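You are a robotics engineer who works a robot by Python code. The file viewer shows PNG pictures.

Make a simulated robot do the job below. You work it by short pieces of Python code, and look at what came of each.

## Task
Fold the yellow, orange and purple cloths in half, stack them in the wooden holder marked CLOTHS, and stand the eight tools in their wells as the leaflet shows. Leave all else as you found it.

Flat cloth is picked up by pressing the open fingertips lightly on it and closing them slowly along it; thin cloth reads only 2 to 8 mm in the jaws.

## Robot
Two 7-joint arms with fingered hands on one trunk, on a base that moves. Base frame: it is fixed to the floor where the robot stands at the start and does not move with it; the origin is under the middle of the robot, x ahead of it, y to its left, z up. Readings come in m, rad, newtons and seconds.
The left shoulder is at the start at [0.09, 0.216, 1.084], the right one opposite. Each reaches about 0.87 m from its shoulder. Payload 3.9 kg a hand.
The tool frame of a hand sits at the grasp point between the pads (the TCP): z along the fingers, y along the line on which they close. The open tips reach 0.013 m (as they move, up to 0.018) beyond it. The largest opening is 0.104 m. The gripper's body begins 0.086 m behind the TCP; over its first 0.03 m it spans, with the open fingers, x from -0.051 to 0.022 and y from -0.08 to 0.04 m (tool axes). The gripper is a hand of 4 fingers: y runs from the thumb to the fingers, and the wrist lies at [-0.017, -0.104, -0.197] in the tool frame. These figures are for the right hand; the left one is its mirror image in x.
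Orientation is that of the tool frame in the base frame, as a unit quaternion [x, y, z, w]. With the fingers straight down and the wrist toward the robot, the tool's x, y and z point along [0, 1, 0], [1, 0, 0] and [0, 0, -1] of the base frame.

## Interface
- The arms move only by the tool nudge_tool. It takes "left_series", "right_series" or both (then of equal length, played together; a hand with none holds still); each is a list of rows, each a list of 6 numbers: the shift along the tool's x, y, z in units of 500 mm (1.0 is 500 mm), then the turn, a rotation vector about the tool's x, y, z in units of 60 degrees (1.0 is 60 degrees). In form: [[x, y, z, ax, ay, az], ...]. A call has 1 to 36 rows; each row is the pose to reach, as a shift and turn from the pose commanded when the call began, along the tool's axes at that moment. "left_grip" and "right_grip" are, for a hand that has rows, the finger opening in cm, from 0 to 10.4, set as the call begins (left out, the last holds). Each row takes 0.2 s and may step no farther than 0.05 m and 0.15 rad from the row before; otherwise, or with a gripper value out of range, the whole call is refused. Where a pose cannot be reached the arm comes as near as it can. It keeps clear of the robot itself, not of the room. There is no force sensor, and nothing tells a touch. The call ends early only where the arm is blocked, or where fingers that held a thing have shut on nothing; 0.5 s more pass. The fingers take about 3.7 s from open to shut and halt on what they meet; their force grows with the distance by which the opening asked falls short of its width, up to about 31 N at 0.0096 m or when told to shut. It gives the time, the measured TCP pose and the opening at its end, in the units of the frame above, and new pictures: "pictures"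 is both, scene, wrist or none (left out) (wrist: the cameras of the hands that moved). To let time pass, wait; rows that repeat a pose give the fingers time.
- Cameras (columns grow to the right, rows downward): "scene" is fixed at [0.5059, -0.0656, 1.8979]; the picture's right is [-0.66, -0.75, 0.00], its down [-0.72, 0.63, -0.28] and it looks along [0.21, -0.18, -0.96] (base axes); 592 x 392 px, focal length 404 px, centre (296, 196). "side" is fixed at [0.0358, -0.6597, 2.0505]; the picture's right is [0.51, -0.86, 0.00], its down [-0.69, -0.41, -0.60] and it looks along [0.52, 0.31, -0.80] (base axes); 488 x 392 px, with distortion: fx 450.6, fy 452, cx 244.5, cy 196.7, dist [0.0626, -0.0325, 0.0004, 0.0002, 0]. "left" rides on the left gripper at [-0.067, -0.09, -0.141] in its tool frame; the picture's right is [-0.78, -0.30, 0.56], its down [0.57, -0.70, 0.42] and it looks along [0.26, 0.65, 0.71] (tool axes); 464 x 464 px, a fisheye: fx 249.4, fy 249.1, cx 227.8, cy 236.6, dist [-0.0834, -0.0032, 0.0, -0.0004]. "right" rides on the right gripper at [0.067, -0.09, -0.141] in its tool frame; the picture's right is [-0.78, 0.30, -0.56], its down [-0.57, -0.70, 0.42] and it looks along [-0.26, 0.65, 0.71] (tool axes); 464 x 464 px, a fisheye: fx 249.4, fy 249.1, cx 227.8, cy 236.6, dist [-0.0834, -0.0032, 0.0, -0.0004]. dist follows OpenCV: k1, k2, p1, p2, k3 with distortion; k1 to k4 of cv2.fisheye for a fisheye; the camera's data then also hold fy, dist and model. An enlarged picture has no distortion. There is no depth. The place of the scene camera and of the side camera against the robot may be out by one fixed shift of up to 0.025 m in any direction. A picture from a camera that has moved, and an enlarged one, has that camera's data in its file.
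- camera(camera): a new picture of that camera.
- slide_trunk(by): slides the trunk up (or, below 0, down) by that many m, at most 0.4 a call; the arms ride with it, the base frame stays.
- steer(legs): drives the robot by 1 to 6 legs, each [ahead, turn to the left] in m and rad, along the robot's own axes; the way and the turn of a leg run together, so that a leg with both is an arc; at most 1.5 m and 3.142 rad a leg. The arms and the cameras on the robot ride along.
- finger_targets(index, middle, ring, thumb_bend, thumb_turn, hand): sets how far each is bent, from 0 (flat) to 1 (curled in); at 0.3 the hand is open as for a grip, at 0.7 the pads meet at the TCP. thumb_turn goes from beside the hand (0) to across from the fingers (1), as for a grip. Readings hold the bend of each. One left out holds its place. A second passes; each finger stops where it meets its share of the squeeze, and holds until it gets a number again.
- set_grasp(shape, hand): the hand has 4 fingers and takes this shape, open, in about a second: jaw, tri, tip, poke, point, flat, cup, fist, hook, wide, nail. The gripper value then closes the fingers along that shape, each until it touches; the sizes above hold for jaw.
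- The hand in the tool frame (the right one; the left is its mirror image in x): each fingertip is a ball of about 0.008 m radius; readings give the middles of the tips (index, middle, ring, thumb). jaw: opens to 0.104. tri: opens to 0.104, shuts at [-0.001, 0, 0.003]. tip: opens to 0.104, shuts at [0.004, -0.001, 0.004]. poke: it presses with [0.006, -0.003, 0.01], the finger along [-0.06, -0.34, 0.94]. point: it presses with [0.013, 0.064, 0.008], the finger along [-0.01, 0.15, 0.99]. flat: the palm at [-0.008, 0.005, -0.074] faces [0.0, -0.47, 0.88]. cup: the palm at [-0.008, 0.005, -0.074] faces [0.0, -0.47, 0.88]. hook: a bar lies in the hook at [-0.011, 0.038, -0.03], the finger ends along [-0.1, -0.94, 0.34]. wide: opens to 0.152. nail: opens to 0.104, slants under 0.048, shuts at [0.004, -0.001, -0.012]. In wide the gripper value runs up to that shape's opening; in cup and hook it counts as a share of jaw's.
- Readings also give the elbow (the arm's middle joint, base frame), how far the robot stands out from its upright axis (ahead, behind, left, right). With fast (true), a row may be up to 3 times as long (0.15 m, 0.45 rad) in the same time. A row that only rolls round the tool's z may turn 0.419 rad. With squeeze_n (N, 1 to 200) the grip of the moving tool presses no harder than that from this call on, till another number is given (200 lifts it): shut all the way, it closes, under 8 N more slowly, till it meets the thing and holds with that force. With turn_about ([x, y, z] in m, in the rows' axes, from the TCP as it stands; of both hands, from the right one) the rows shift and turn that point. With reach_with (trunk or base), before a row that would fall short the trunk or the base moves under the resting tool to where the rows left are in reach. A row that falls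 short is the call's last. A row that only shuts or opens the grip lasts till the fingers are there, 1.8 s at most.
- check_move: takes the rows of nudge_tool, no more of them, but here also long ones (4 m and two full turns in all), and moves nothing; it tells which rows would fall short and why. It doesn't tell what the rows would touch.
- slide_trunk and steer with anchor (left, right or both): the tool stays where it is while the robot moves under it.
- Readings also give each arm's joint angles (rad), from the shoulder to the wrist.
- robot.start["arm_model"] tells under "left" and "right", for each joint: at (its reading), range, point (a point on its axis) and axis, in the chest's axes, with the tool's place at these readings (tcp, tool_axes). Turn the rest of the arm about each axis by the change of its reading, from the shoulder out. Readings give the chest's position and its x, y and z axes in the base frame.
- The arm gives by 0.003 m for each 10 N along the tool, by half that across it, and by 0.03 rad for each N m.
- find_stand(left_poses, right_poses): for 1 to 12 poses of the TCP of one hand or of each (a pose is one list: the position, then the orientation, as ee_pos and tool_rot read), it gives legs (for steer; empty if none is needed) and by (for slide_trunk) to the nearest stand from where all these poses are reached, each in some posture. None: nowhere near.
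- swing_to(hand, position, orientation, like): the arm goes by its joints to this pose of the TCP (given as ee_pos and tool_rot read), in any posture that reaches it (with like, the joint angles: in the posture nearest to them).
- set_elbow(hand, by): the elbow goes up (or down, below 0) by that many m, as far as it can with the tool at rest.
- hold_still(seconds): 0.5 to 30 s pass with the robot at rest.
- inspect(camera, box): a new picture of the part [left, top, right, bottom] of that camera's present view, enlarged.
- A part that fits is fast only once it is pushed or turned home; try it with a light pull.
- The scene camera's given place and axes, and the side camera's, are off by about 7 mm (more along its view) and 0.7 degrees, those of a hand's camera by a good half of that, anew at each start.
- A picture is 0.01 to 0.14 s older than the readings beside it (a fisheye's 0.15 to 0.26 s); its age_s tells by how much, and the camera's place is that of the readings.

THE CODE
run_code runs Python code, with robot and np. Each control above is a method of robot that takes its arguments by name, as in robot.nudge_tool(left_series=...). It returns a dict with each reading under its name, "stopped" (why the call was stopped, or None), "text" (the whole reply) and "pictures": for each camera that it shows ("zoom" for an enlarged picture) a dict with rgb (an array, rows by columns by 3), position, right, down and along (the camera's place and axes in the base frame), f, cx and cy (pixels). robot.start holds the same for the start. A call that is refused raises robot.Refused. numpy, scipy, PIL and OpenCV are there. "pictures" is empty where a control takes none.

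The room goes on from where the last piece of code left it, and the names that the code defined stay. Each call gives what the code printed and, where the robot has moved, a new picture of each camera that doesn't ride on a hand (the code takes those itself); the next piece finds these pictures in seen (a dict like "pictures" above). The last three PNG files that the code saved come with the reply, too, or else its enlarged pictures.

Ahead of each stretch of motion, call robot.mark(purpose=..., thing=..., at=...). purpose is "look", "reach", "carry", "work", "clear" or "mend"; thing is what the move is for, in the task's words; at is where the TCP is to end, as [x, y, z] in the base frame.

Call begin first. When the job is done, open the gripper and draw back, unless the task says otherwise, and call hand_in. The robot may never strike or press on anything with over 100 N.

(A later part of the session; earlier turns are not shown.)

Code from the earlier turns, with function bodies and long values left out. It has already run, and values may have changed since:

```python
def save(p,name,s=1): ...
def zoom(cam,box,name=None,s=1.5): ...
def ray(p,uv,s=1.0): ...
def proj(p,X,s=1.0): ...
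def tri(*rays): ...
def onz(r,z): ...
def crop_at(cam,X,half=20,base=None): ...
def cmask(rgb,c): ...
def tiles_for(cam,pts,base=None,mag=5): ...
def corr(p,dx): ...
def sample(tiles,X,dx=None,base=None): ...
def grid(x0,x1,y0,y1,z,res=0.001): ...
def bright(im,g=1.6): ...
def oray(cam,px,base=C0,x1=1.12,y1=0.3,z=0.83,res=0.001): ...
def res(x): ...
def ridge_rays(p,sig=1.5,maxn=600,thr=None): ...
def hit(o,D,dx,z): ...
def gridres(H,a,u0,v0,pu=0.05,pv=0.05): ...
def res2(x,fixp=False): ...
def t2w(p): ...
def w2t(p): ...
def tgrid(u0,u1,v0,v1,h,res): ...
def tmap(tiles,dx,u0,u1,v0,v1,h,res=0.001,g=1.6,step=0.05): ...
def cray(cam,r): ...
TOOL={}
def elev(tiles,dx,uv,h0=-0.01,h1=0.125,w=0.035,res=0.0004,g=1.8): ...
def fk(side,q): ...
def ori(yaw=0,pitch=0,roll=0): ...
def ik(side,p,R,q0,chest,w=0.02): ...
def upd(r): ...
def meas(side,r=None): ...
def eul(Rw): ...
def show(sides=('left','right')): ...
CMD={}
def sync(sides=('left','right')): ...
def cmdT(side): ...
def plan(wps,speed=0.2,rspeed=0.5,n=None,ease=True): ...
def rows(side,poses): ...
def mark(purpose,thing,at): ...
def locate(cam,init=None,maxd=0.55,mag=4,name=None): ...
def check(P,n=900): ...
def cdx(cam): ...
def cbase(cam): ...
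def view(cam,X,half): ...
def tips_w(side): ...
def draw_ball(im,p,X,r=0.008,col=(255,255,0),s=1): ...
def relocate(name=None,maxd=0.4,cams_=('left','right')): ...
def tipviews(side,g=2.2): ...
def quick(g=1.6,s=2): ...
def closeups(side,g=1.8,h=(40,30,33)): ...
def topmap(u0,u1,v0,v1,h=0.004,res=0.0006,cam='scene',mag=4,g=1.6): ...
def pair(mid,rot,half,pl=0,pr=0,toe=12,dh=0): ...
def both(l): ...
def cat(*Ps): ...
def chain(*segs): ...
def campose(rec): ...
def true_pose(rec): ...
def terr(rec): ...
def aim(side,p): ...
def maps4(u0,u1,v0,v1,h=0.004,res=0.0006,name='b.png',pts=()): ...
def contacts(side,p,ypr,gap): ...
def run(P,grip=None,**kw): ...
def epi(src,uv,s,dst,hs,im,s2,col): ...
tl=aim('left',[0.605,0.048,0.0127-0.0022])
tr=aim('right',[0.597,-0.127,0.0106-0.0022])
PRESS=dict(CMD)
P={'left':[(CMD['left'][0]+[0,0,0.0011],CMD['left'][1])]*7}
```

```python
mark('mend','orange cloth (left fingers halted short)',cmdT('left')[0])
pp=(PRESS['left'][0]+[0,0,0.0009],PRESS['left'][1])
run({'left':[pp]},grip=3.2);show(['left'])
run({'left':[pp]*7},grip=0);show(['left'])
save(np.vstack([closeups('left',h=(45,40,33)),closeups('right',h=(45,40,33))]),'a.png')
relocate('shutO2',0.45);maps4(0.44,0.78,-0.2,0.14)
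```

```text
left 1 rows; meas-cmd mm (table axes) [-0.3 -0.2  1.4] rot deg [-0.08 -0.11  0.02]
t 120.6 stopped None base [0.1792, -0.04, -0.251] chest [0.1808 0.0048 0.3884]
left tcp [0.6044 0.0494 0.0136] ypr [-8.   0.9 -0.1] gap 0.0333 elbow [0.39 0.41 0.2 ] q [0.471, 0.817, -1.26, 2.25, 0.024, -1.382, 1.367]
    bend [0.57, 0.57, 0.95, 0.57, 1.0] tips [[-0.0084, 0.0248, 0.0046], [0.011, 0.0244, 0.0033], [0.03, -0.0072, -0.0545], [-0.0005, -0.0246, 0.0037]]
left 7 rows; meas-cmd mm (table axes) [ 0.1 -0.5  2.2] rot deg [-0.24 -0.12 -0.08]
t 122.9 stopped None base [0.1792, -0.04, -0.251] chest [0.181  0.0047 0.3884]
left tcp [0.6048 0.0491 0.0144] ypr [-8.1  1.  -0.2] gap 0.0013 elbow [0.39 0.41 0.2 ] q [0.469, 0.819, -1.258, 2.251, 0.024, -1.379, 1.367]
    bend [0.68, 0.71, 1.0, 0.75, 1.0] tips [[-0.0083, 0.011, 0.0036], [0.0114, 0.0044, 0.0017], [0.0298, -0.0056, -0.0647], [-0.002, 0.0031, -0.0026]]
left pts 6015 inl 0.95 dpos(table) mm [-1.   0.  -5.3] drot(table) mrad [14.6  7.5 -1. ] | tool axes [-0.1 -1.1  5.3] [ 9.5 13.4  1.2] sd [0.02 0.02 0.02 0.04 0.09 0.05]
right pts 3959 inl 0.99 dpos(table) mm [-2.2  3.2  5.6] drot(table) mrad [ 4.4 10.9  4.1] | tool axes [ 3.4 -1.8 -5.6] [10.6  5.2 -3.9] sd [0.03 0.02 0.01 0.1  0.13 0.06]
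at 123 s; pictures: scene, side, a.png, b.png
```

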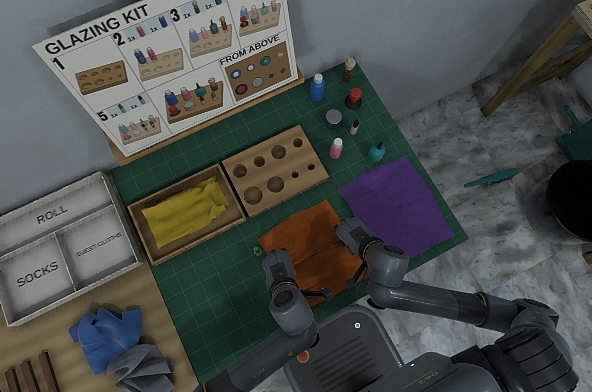

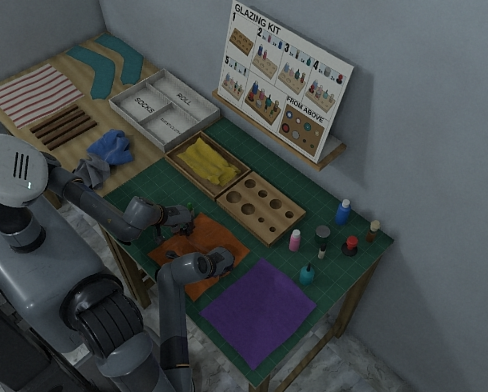

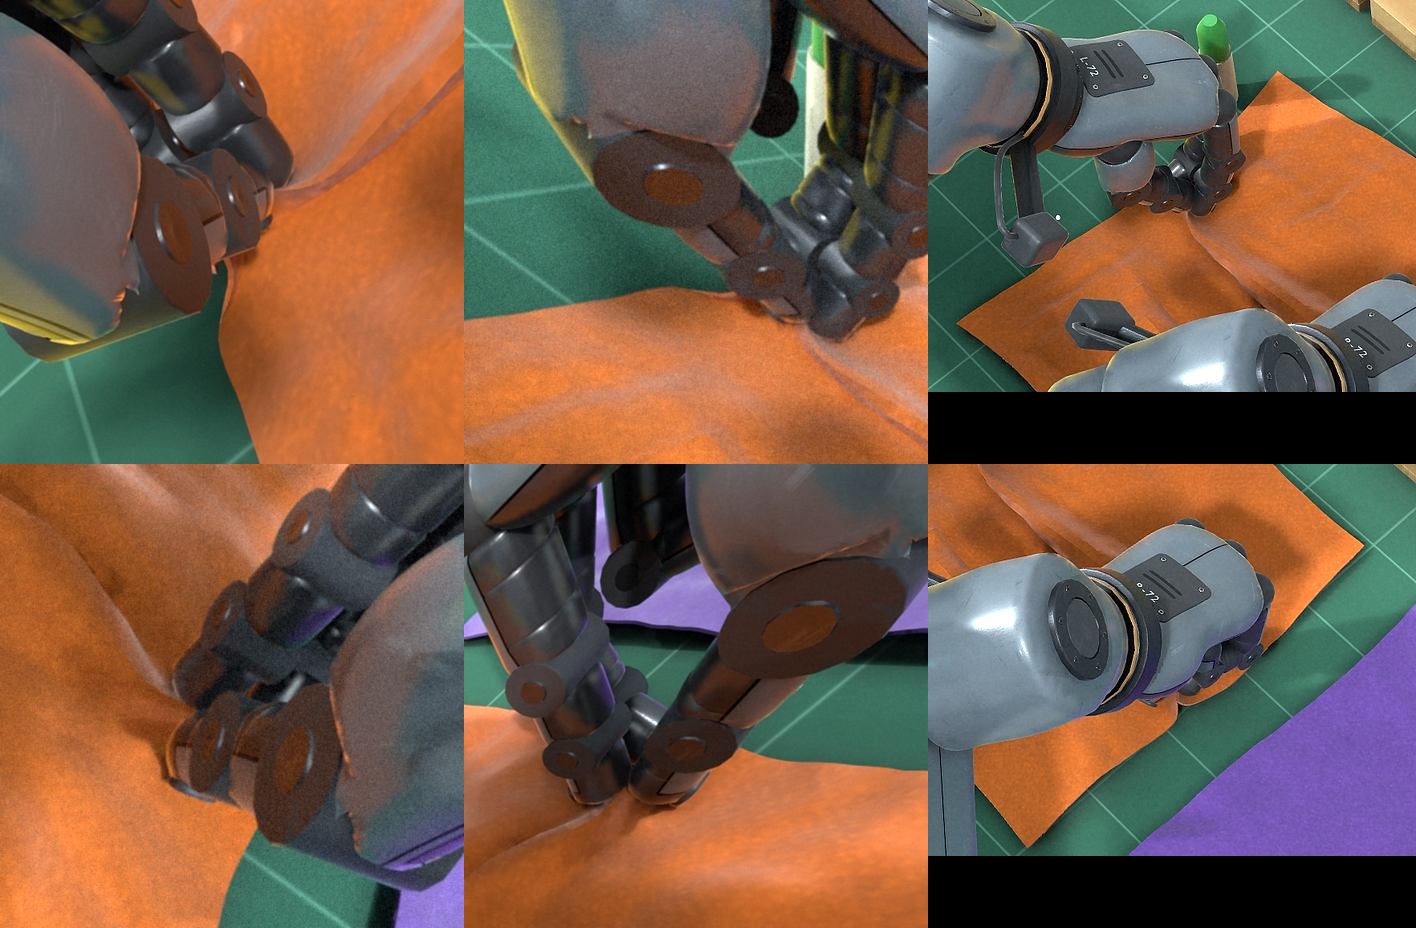

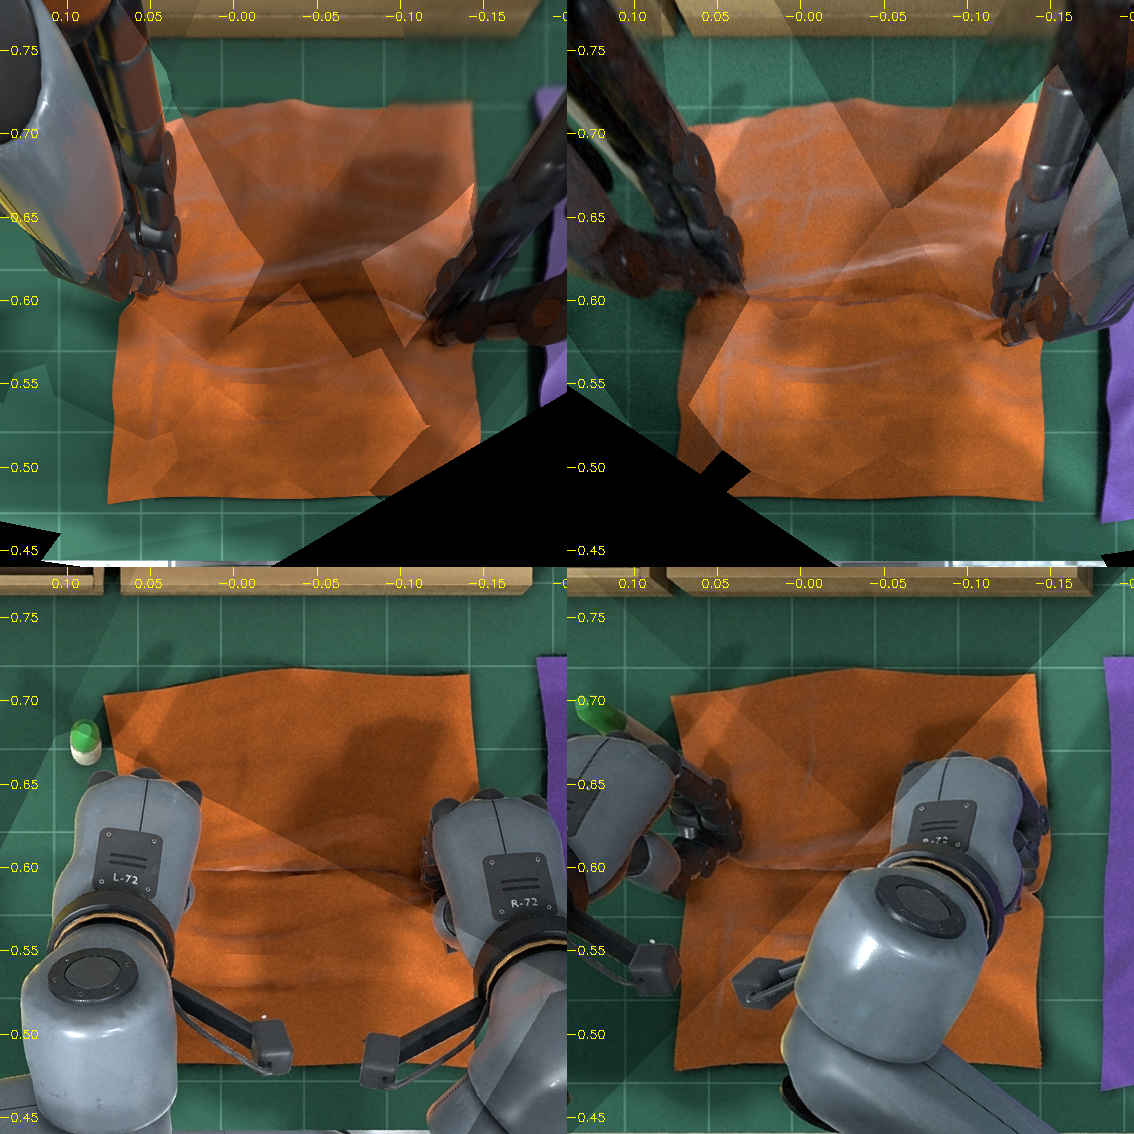

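```python
mark('work','orange cloth (lift by the middle line)',[0.6,-0.048,0.07])
pl,el=cmdT('left');pr,er=cmdT('right')
P=plan({'left':[(pl+[0,-0.003,0.015],el),([0.603,0.038,0.07],el)],'right':[(pr+[0,-0.002,0.018],er),([0.603,-0.136,0.07],er)]},speed=0.045)
r=check(P)
if 'every row is in reach' in r['text']:
    run(P);show();relocate('tentO',0.45);quick();maps4(0.44,0.78,-0.2,0.14)
```

```text
check(9 rows): every row is in reach
left 9 rows; meas-cmd mm (table axes) [ 0.4 -0.1 -0.6] rot deg [-0.   -0.03 -0.07]
right 9 rows; meas-cmd mm (table axes) [-0.3 -0.3 -1.2] rot deg [0.13 0.06 0.06]
t 125.1 stopped None base [0.1792, -0.04, -0.251] chest [0.1826 0.0043 0.3892]
left tcp [0.6034 0.0379 0.0694] ypr [-8.1  0.8  0. ] gap 0.0 elbow [0.41 0.4  0.21] q [0.539, 0.792, -1.199, 2.358, 0.127, -1.536, 1.34]
    bend [0.68, 0.72, 1.0, 0.78, 1.0] tips [[-0.0083, 0.0102, 0.0041], [0.011, 0.0032, 0.0014], [0.0298, -0.0056, -0.0647], [-0.0014, 0.0034, -0.0005]]
right tcp [ 0.6027 -0.1363  0.0688] ypr [4.1 1.5 0.1] gap 0.0 elbow [ 0.25 -0.38  0.15] q [-0.089, 0.658, -0.651, 2.449, -0.023, -1.449, 0.819]
    bend [0.71, 0.73, 1.0, 0.65, 1.0] tips [[0.0068, 0.0016, 0.0033], [-0.0113, -0.0035, 0.0021], [-0.0302, -0.0047, -0.0648], [-0.0003, -0.015, 0.0023]]
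left pts 4672 inl 0.96 dpos(table) mm [-0.8 -0.3 -6. ] drot(table) mrad [13.1  7.5 -0.9] | tool axes [-0.5 -0.8  6. ] [ 9.2 11.9  1.1] sd [0.03 0.02 0.02 0.06 0.12 0.06]
right pts 4949 inl 0.99 dpos(table) mm [-2.5  2.8  4.4] drot(table) mrad [ 4.4 11.8  3.9] | tool axes [ 3.  -2.2 -4.4] [11.4  5.3 -3.7] sd [0.03 0.03 0.01 0.08 0.1  0.06]
at 125 s; pictures: scene, side, a.png, b.png
```

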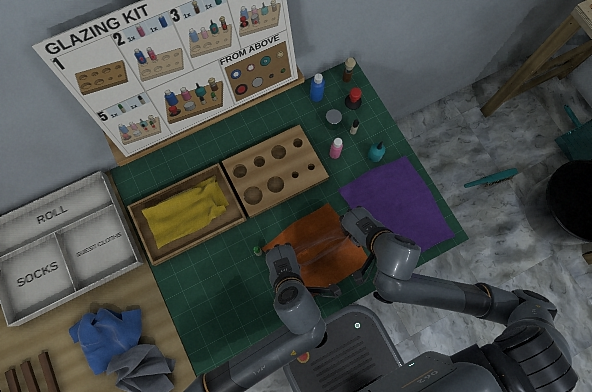

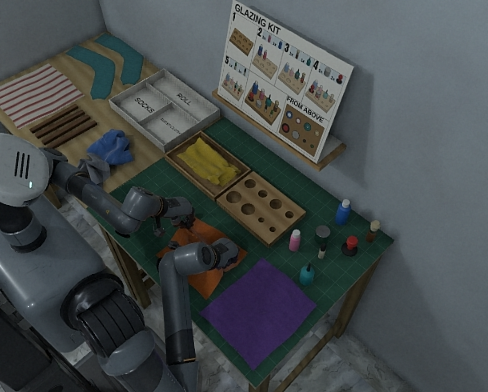

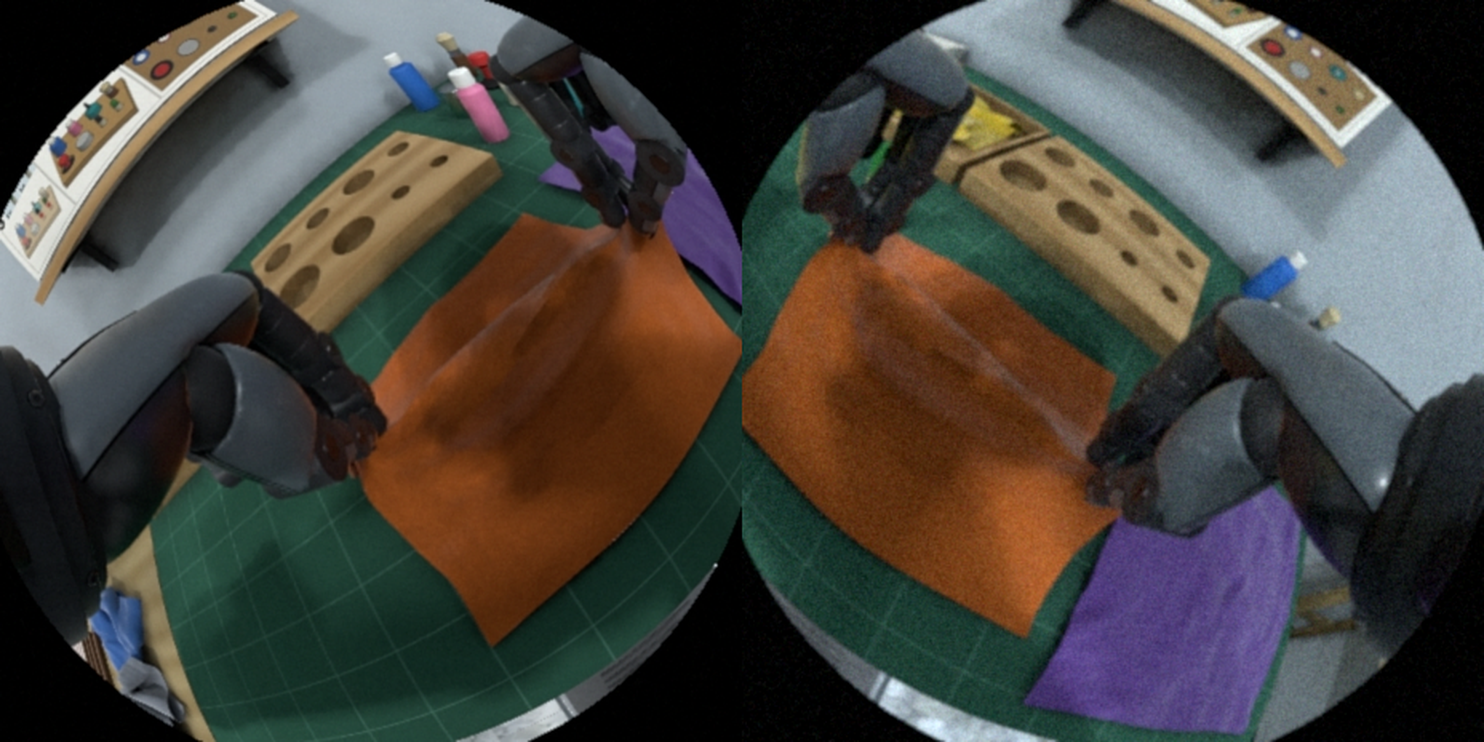

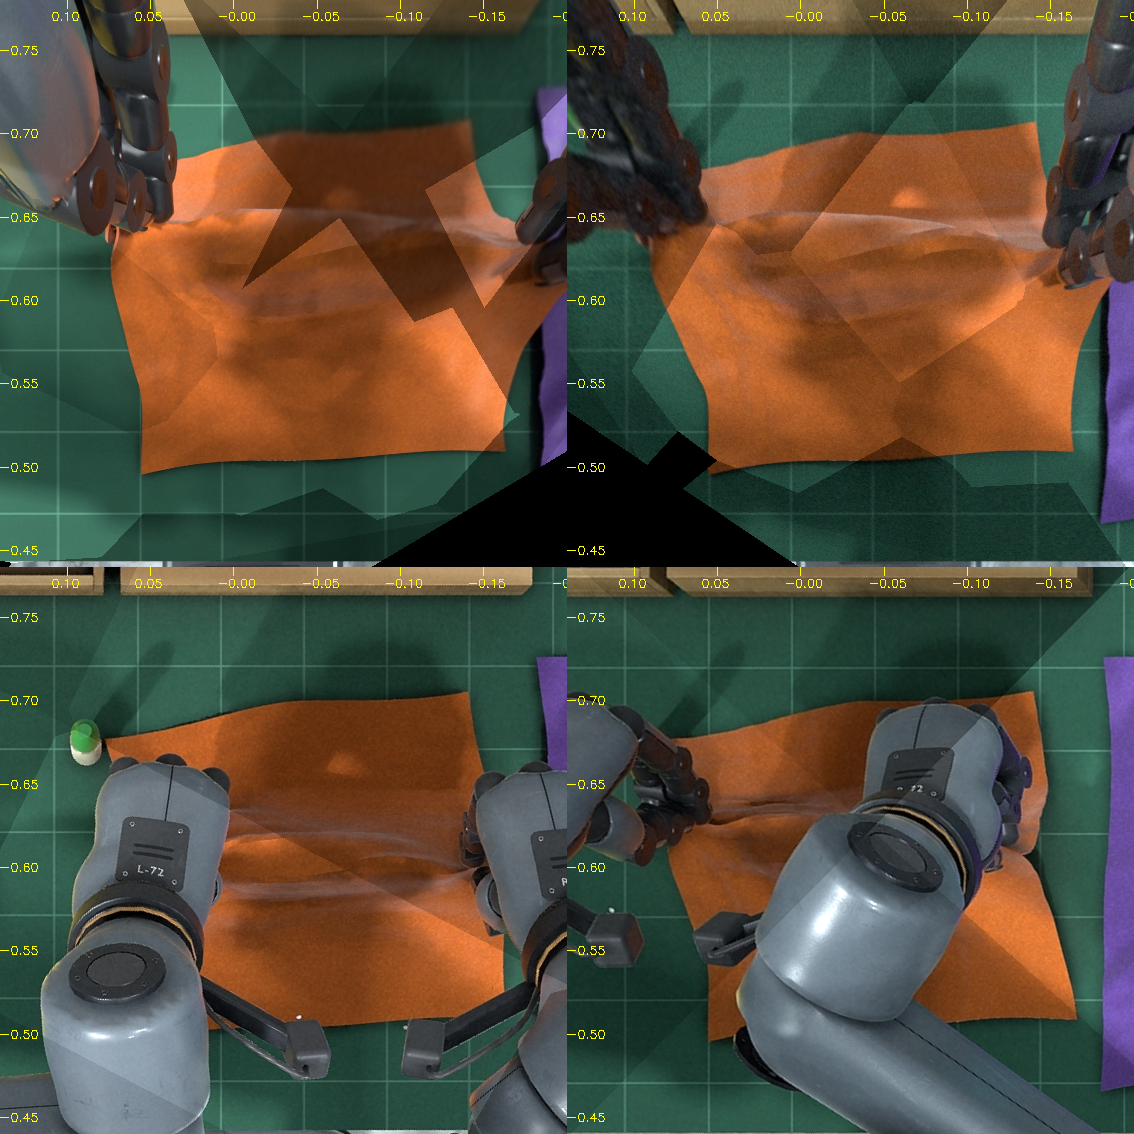

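```python
mark('mend','orange cloth (left pinch is off the middle line)',[0.622,0.031,0.017])
P=plan({'left':[([0.614,0.034,0.045],[-12,1,0]),([0.621,0.031,0.0185],[-14,2,0])],'right':[([0.608,-0.139,0.055],er),([0.612,-0.141,0.04],er)]},speed=0.05)
r=check(P)
if 'every row is in reach' in r['text']:
    run(P)
    pl,el=cmdT('left')
    run(cat({'left':[CMD['left']]*3},plan({'left':[(pl+[-0.004,0,0.012],el)]},n=2)),grip=3.2)
    show();relocate('redoO',0.45);quick();maps4(0.44,0.78,-0.2,0.14)
    save(closeups('left',h=(55,45,33)),'c.png')
```

```text
check(7 rows): every row is in reach
left 7 rows; meas-cmd mm (table axes) [ 1.1 -1.3  0.5] rot deg [-0.23 -0.09 -0.06]
right 7 rows; meas-cmd mm (table axes) [-1.2 -0.2 -1.1] rot deg [0.13 0.06 0.06]
left 5 rows; meas-cmd mm (table axes) [ 0.9 -0.1 -1.5] rot deg [-0.07  0.07 -0.05]
t 129.1 stopped None base [0.1792, -0.04, -0.251] chest [0.1827 0.0044 0.3892]
left tcp [0.6179 0.0309 0.029 ] ypr [-14.1   1.9  -0.1] gap 0.033 elbow [0.4  0.4  0.21] q [0.513, 0.798, -1.239, 2.241, 0.073, -1.335, 1.272]
    bend [0.58, 0.57, 0.95, 0.57, 1.0] tips [[-0.0092, 0.0229, 0.0042], [0.011, 0.0238, 0.0041], [0.0301, -0.0075, -0.0533], [-0.0001, -0.0247, 0.0029]]
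right tcp [ 0.6112 -0.1414  0.039 ] ypr [4.1 1.5 0.1] gap 0.0 elbow [ 0.24 -0.38  0.15] q [-0.113, 0.66, -0.653, 2.367, -0.038, -1.347, 0.82]
    bend [0.71, 0.73, 1.0, 0.65, 1.0] tips [[0.0068, 0.0016, 0.0033], [-0.0113, -0.0035, 0.0021], [-0.0302, -0.0047, -0.0648], [-0.0003, -0.015, 0.0023]]
left pts 5839 inl 0.93 dpos(table) mm [-0.4  0.4 -5.1] drot(table) mrad [13.9  6.2 -1.1] | tool axes [ 0.3 -0.7  5. ] [ 9.4 11.9  1.4] sd [0.02 0.01 0.02 0.04 0.08 0.05]
right pts 4842 inl 0.99 dpos(table) mm [-1.8  3.1  5.4] drot(table) mrad [ 4.4 12.   4.2] | tool axes [ 3.2 -1.5 -5.4] [11.7  5.4 -4. ] sd [0.03 0.02 0.01 0.07 0.1  0.06]
at 129 s; pictures: scene, side, a.png, b.png, c.png
```

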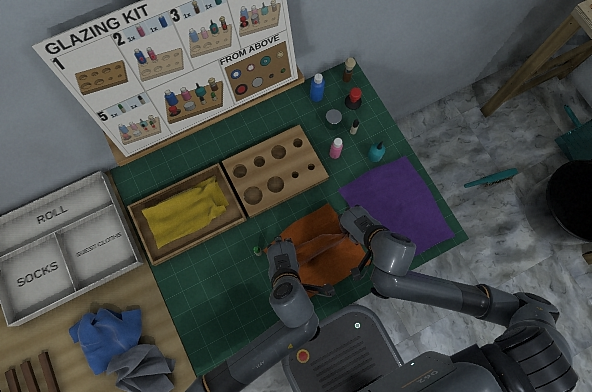

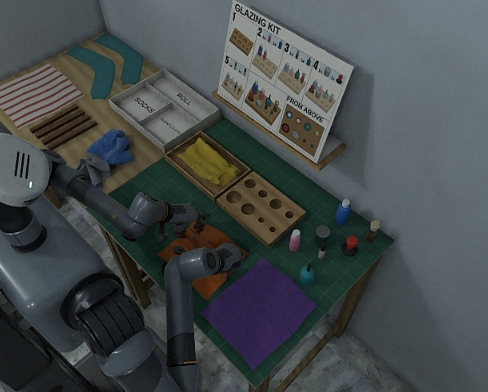

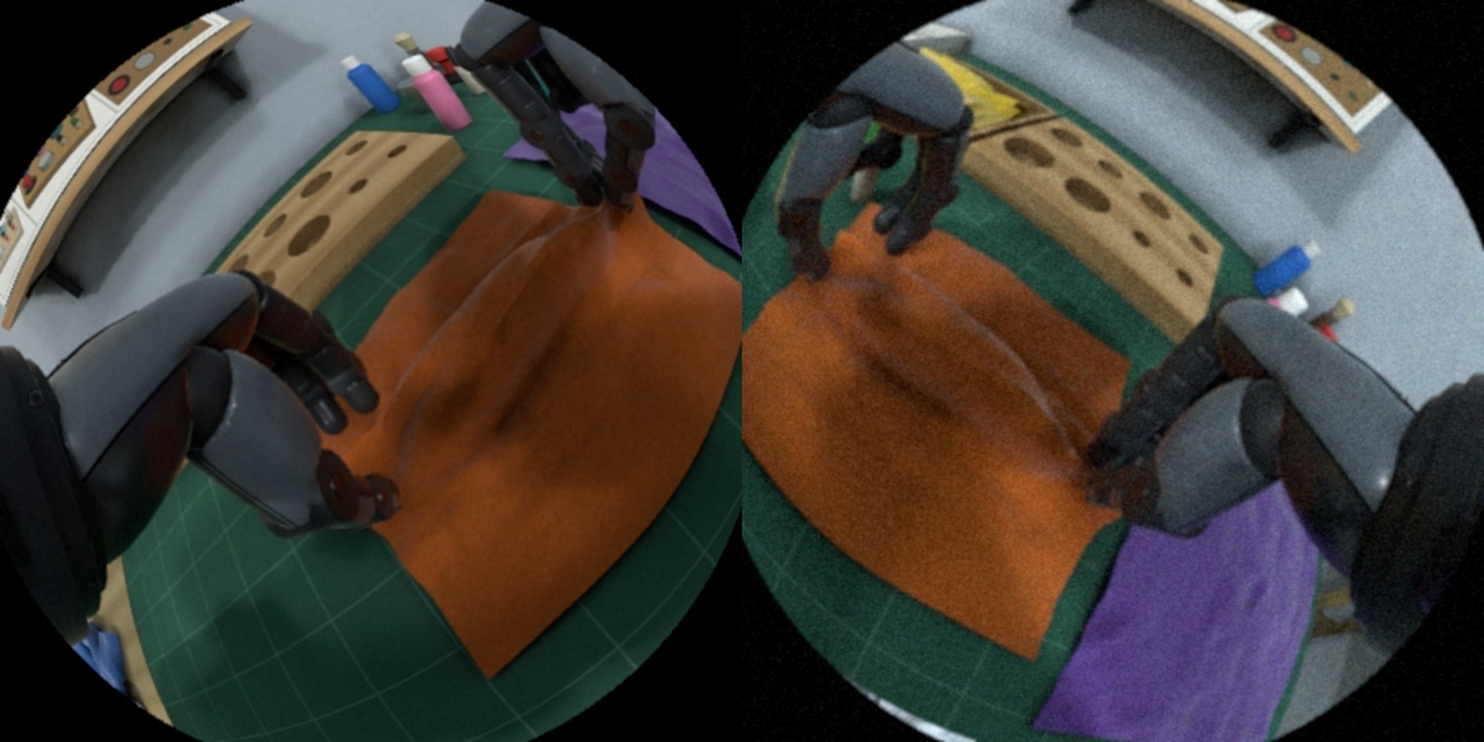

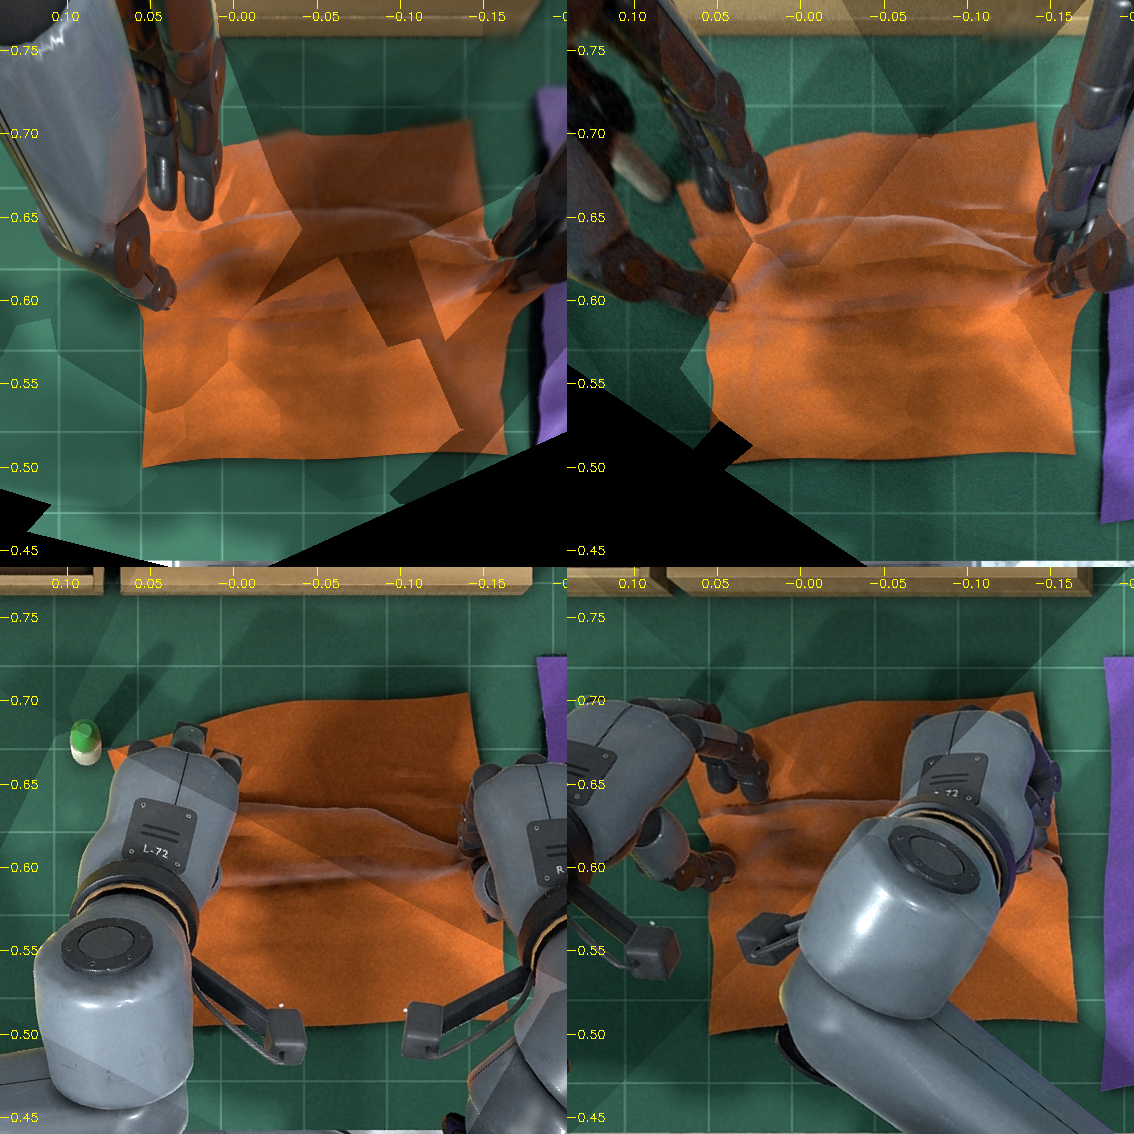

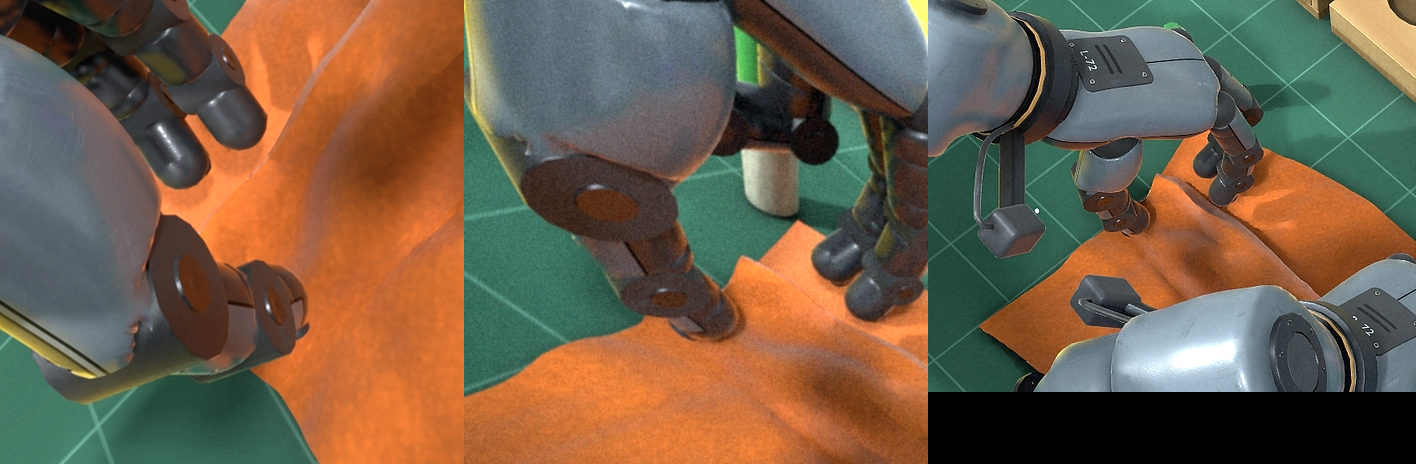

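```python
tl=aim('left',[0.617,0.030,0.0132-0.0014])
mark('mend','orange cloth (pinch the left end anew)',tl)
run(plan({'left':[(tl,[-12,3.5,0])]},speed=0.035));show(['left'])
c1=closeups('left',h=(55,45,33))
run({'left':[CMD['left']]*7},grip=0);show(['left'])
relocate('redoO2',0.45);save(np.vstack([c1,closeups('left',h=(55,45,33))]),'a.png');maps4(0.44,0.78,-0.2,0.14)
```

```text
left 3 rows; meas-cmd mm (table axes) [-0.  -0.1  0.2] rot deg [ 0.   -0.16 -0.14]
t 130.2 stopped None base [0.1792, -0.04, -0.251] chest [0.1821 0.0044 0.389 ]
left tcp [0.6155 0.0317 0.0148] ypr [-12.1   3.7   0. ] gap 0.033 elbow [0.4 0.4 0.2] q [0.492, 0.787, -1.276, 2.21, -0.012, -1.321, 1.328]
    bend [0.58, 0.57, 0.95, 0.57, 1.0] tips [[-0.0092, 0.0229, 0.0042], [0.011, 0.0238, 0.0041], [0.0301, -0.0075, -0.0533], [0.0, -0.0239, 0.003]]
left 7 rows; meas-cmd mm (table axes) [ 0.5 -1.2  2.2] rot deg [-0.08 -0.24 -0.15]
t 133.7 stopped None base [0.1792, -0.04, -0.251] chest [0.1818 0.004  0.3891]
left tcp [0.616  0.0306 0.0168] ypr [-12.1   3.8  -0. ] gap 0.0 elbow [0.4 0.4 0.2] q [0.494, 0.787, -1.274, 2.211, -0.014, -1.323, 1.33]
    bend [0.7, 0.71, 1.0, 0.69, 1.0] tips [[-0.0066, 0.0039, 0.0032], [0.0111, 0.0041, 0.0051], [0.0299, -0.0055, -0.0631], [-0.0003, -0.0123, 0.0026]]
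left pts 6581 inl 0.96 dpos(table) mm [-0.8  0.2 -5. ] drot(table) mrad [14.4  6.5 -0.9] | tool axes [-0.  -1.2  5. ] [ 9.4 12.6  1.7] sd [0.02 0.01 0.01 0.03 0.08 0.05]
right pts 4961 inl 0.99 dpos(table) mm [-1.8  3.2  5.3] drot(table) mrad [ 4.1 11.8  4. ] | tool axes [ 3.3 -1.5 -5.4] [11.5  5.  -3.9] sd [0.03 0.02 0.01 0.09 0.1  0.06]
at 134 s; pictures: scene, side, a.png, b.png
```

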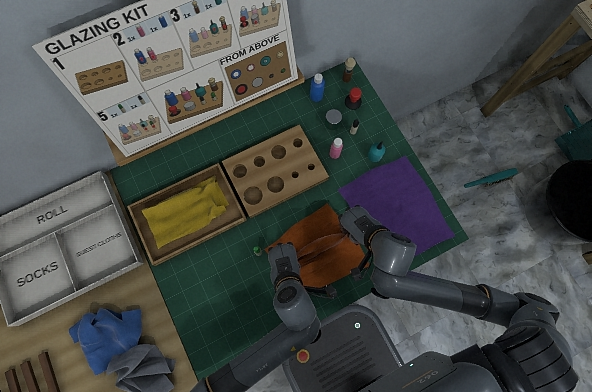

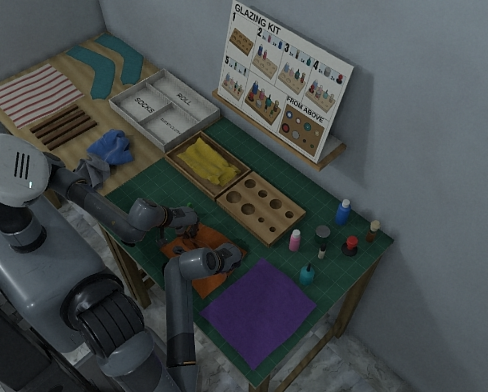

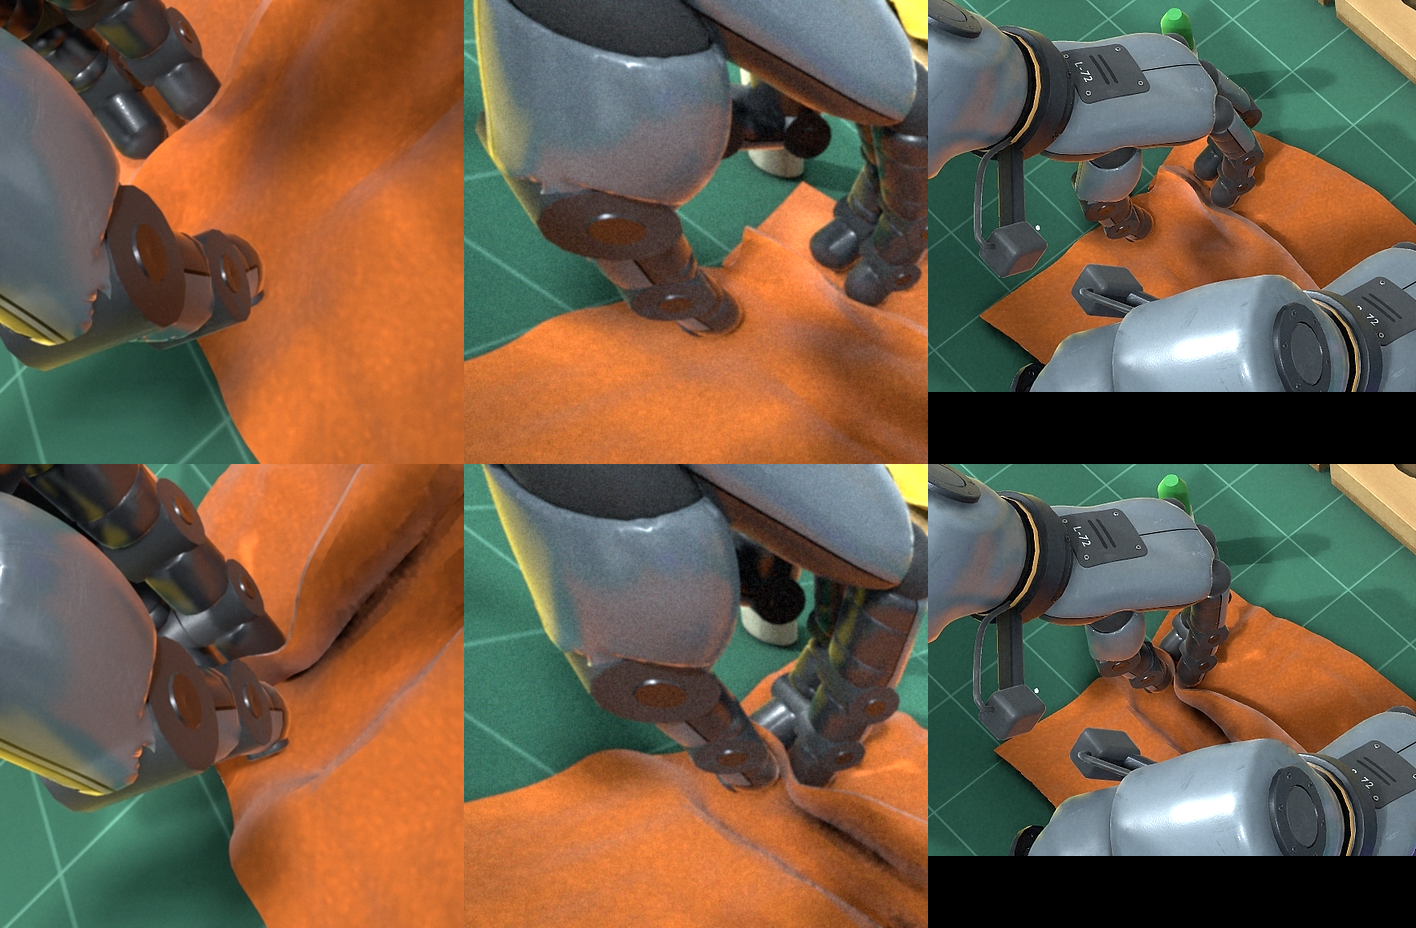

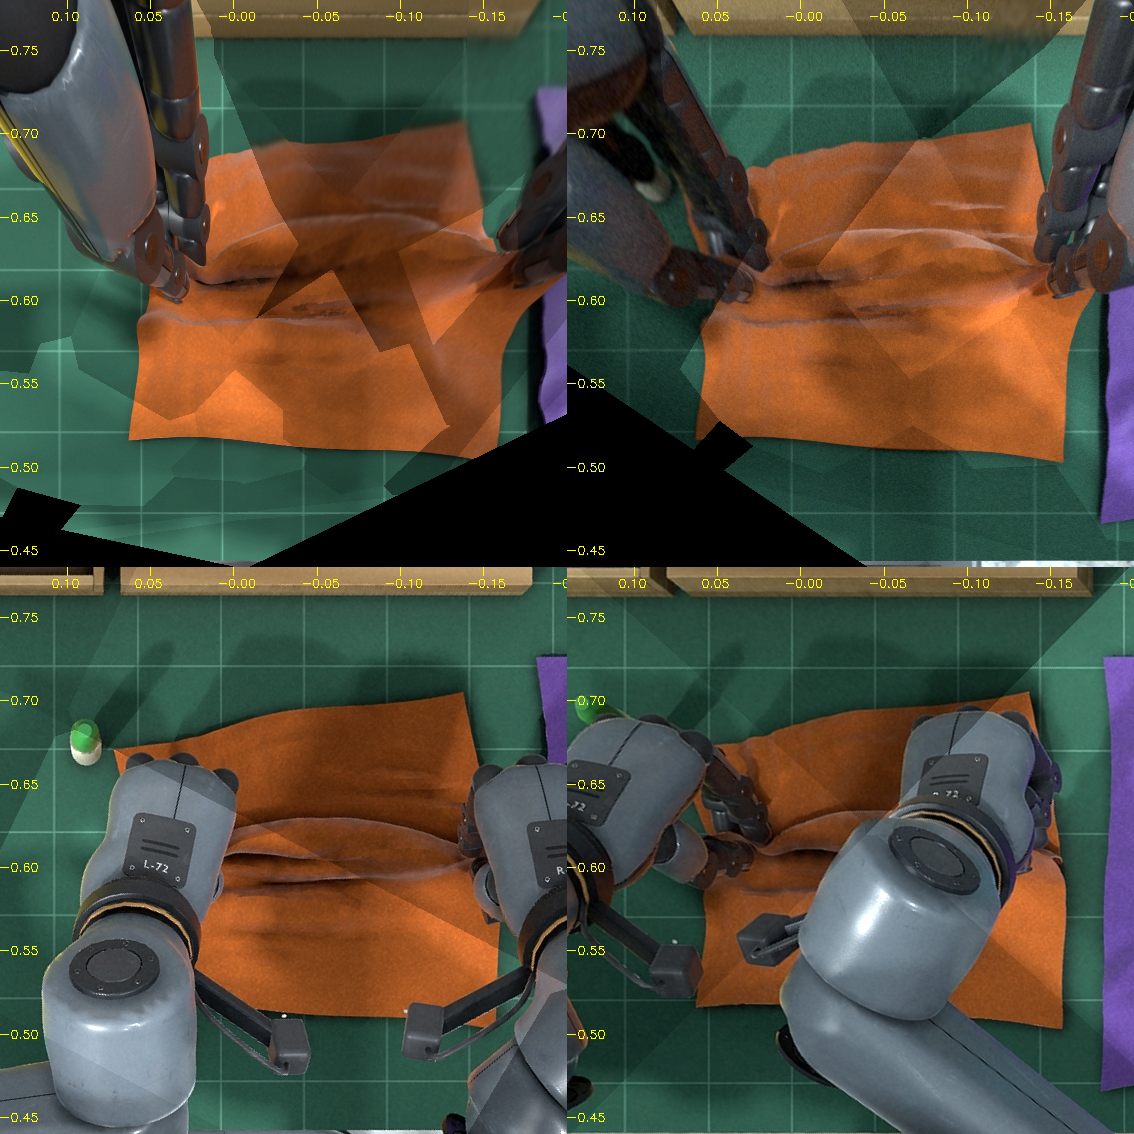

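```python
import inspect as _i
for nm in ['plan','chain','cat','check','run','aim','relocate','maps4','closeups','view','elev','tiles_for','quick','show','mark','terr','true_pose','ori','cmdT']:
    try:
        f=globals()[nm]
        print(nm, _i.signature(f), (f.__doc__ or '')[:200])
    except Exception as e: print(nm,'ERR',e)
show()
quick()
```

```text
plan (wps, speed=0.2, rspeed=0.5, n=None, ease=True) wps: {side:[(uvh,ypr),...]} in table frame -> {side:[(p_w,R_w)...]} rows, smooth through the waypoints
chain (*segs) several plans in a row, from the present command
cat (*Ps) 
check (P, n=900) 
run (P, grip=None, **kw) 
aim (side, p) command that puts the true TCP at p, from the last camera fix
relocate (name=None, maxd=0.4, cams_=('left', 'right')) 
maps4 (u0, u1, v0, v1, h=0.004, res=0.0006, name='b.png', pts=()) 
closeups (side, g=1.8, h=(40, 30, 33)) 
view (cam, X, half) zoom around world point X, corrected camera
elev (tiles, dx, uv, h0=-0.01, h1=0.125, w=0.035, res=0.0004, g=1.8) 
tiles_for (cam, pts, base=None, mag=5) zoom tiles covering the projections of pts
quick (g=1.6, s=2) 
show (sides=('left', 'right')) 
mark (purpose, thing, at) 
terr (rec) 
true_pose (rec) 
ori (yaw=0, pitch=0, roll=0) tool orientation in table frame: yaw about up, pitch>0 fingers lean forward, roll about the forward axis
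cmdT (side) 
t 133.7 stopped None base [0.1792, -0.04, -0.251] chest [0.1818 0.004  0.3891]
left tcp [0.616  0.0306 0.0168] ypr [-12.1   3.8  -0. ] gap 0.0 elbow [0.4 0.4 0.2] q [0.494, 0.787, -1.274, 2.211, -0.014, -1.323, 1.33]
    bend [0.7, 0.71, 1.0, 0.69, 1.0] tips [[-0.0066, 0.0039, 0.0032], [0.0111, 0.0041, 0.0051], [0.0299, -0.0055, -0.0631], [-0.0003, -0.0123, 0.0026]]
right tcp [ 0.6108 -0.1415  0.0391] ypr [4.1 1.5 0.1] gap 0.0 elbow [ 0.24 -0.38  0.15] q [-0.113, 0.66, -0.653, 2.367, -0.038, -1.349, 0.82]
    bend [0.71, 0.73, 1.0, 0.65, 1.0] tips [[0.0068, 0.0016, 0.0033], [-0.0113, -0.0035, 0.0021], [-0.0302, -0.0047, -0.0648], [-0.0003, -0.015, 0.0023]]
at 134 s; pictures: a.png
```

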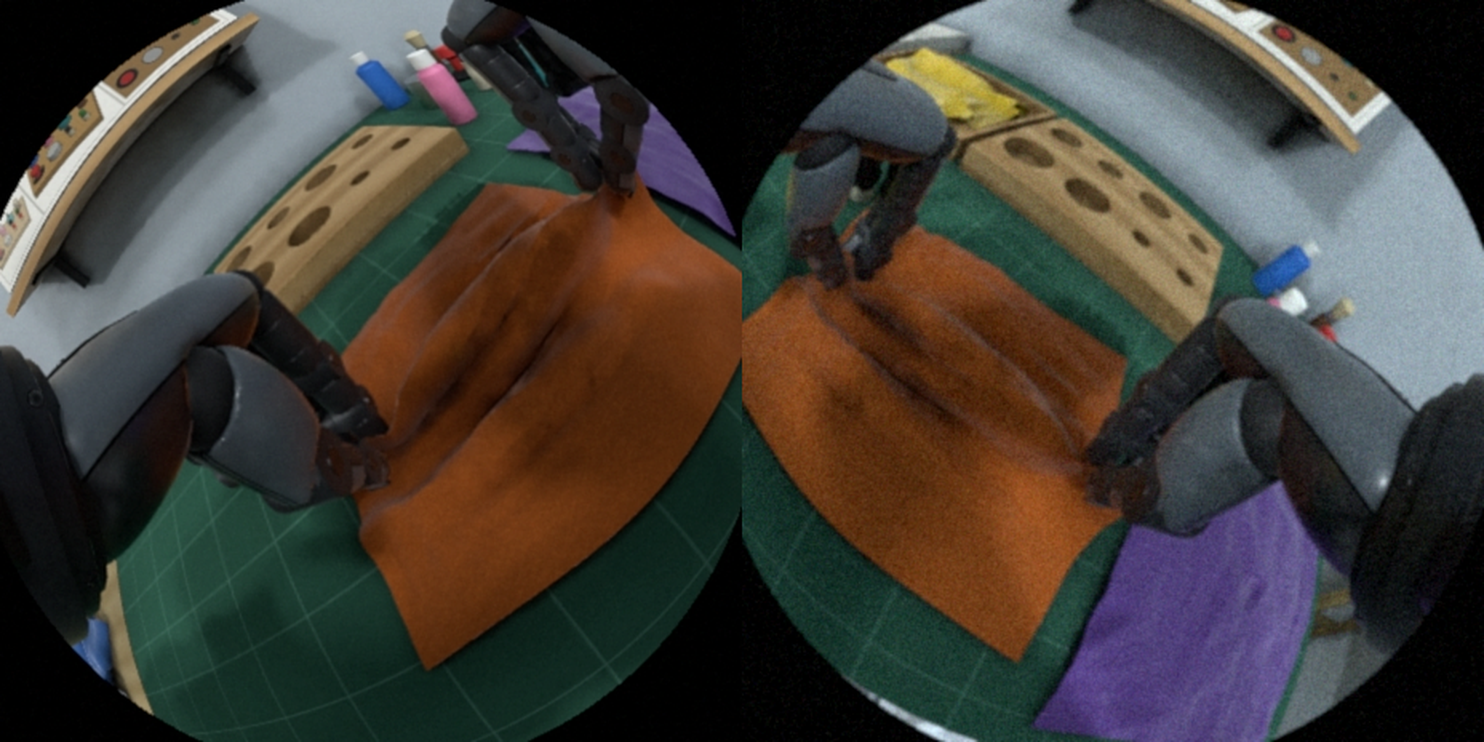

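```python
print(CMD, cmdT('left'), cmdT('right'))
print(TOOL)
```

```text
{'left': (array([ 0.6036, -0.1245,  0.8182]), array([[ 0.4479,  0.8924,  0.0546],
       [ 0.8941, -0.4471, -0.0273],
       [ 0.    ,  0.061 , -0.9981]])), 'right': (array([ 0.5566, -0.2908,  0.8436]), array([[ 0.1841,  0.9826,  0.0257],
       [ 0.9829, -0.184 , -0.0048],
       [-0.    ,  0.0262, -0.9997]]))} (array([0.6155, 0.0317, 0.0146]), array([-12. ,   3.5,  -0. ])) (array([ 0.612, -0.141,  0.04 ]), array([4. , 1.5, 0. ]))
{'blue': array([ 1.0068, -0.2675,  0.1054]), 'brush': array([ 1.0172, -0.3744,  0.0923]), 'red': array([ 0.9426, -0.3533,  0.0551]), 'grey': array([ 0.9096, -0.2675,  0.0438]), 'black': array([ 0.859 , -0.3079,  0.0716]), 'pink': array([ 0.8231, -0.2273,  0.0888]), 'teal': array([ 0.7663, -0.3261,  0.0983]), 'green': array([0.6707, 0.088 , 0.0723])}
at 134 s; pictures: none, as the robot has not moved
```

```python
mark('work','orange cloth',(0.615,0.026,0.075))
P=plan({'left':[((0.615,0.026,0.075),(-10,1,0))],'right':[((0.613,-0.143,0.075),(8,1,0))]},speed=0.07)
r=check(P,200)
if 'every row is in reach' in r['text']:
    r=run(P)
show()
relocate()
maps4(0.46,0.76,-0.22,0.13,res=0.0007)
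quick()
```

```text
check(6 rows): every row is in reach
left 6 rows; meas-cmd mm (table axes) [ 0.7  0.1 -0.8] rot deg [ 0.06 -0.16 -0.14]
right 6 rows; meas-cmd mm (table axes) [-0.5 -0.8 -1.1] rot deg [-0.04  0.1  -0.12]
t 135.4 stopped None base [0.1792, -0.04, -0.251] chest [0.1827 0.0042 0.3884]
left tcp [0.6157 0.0261 0.0742] ypr [-10.1   1.1   0.1] gap 0.0 elbow [0.42 0.39 0.21] q [0.574, 0.759, -1.183, 2.323, 0.162, -1.522, 1.299]
    bend [0.7, 0.71, 1.0, 0.69, 1.0] tips [[-0.0066, 0.0039, 0.0032], [0.0111, 0.0041, 0.0051], [0.0299, -0.0055, -0.0631], [-0.0003, -0.0123, 0.0026]]
right tcp [ 0.6125 -0.1438  0.0739] ypr [ 7.9  0.9 -0. ] gap 0.0 elbow [ 0.26 -0.39  0.16] q [-0.059, 0.705, -0.595, 2.45, 0.096, -1.424, 0.757]
    bend [0.71, 0.73, 1.0, 0.65, 1.0] tips [[0.007, 0.0014, 0.0044], [-0.0113, -0.0035, 0.0021], [-0.0302, -0.0047, -0.0648], [-0.0003, -0.015, 0.0023]]
left pts 4579 inl 0.97 dpos(table) mm [-0.6 -0.3 -5.2] drot(table) mrad [13.2  5.6 -0.2] | tool axes [-0.4 -0.7  5.2] [ 7.8 12.   0.4] sd [0.03 0.02 0.02 0.06 0.14 0.06]
right pts 4704 inl 0.99 dpos(table) mm [-2.4  2.8  4.8] drot(table) mrad [ 4.2 10.1  3.6] | tool axes [ 3.1 -1.9 -4.9] [ 9.4  5.6 -3.5] sd [0.03 0.03 0.02 0.09 0.12 0.06]
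at 135 s; pictures: scene, side, b.png, a.png
```

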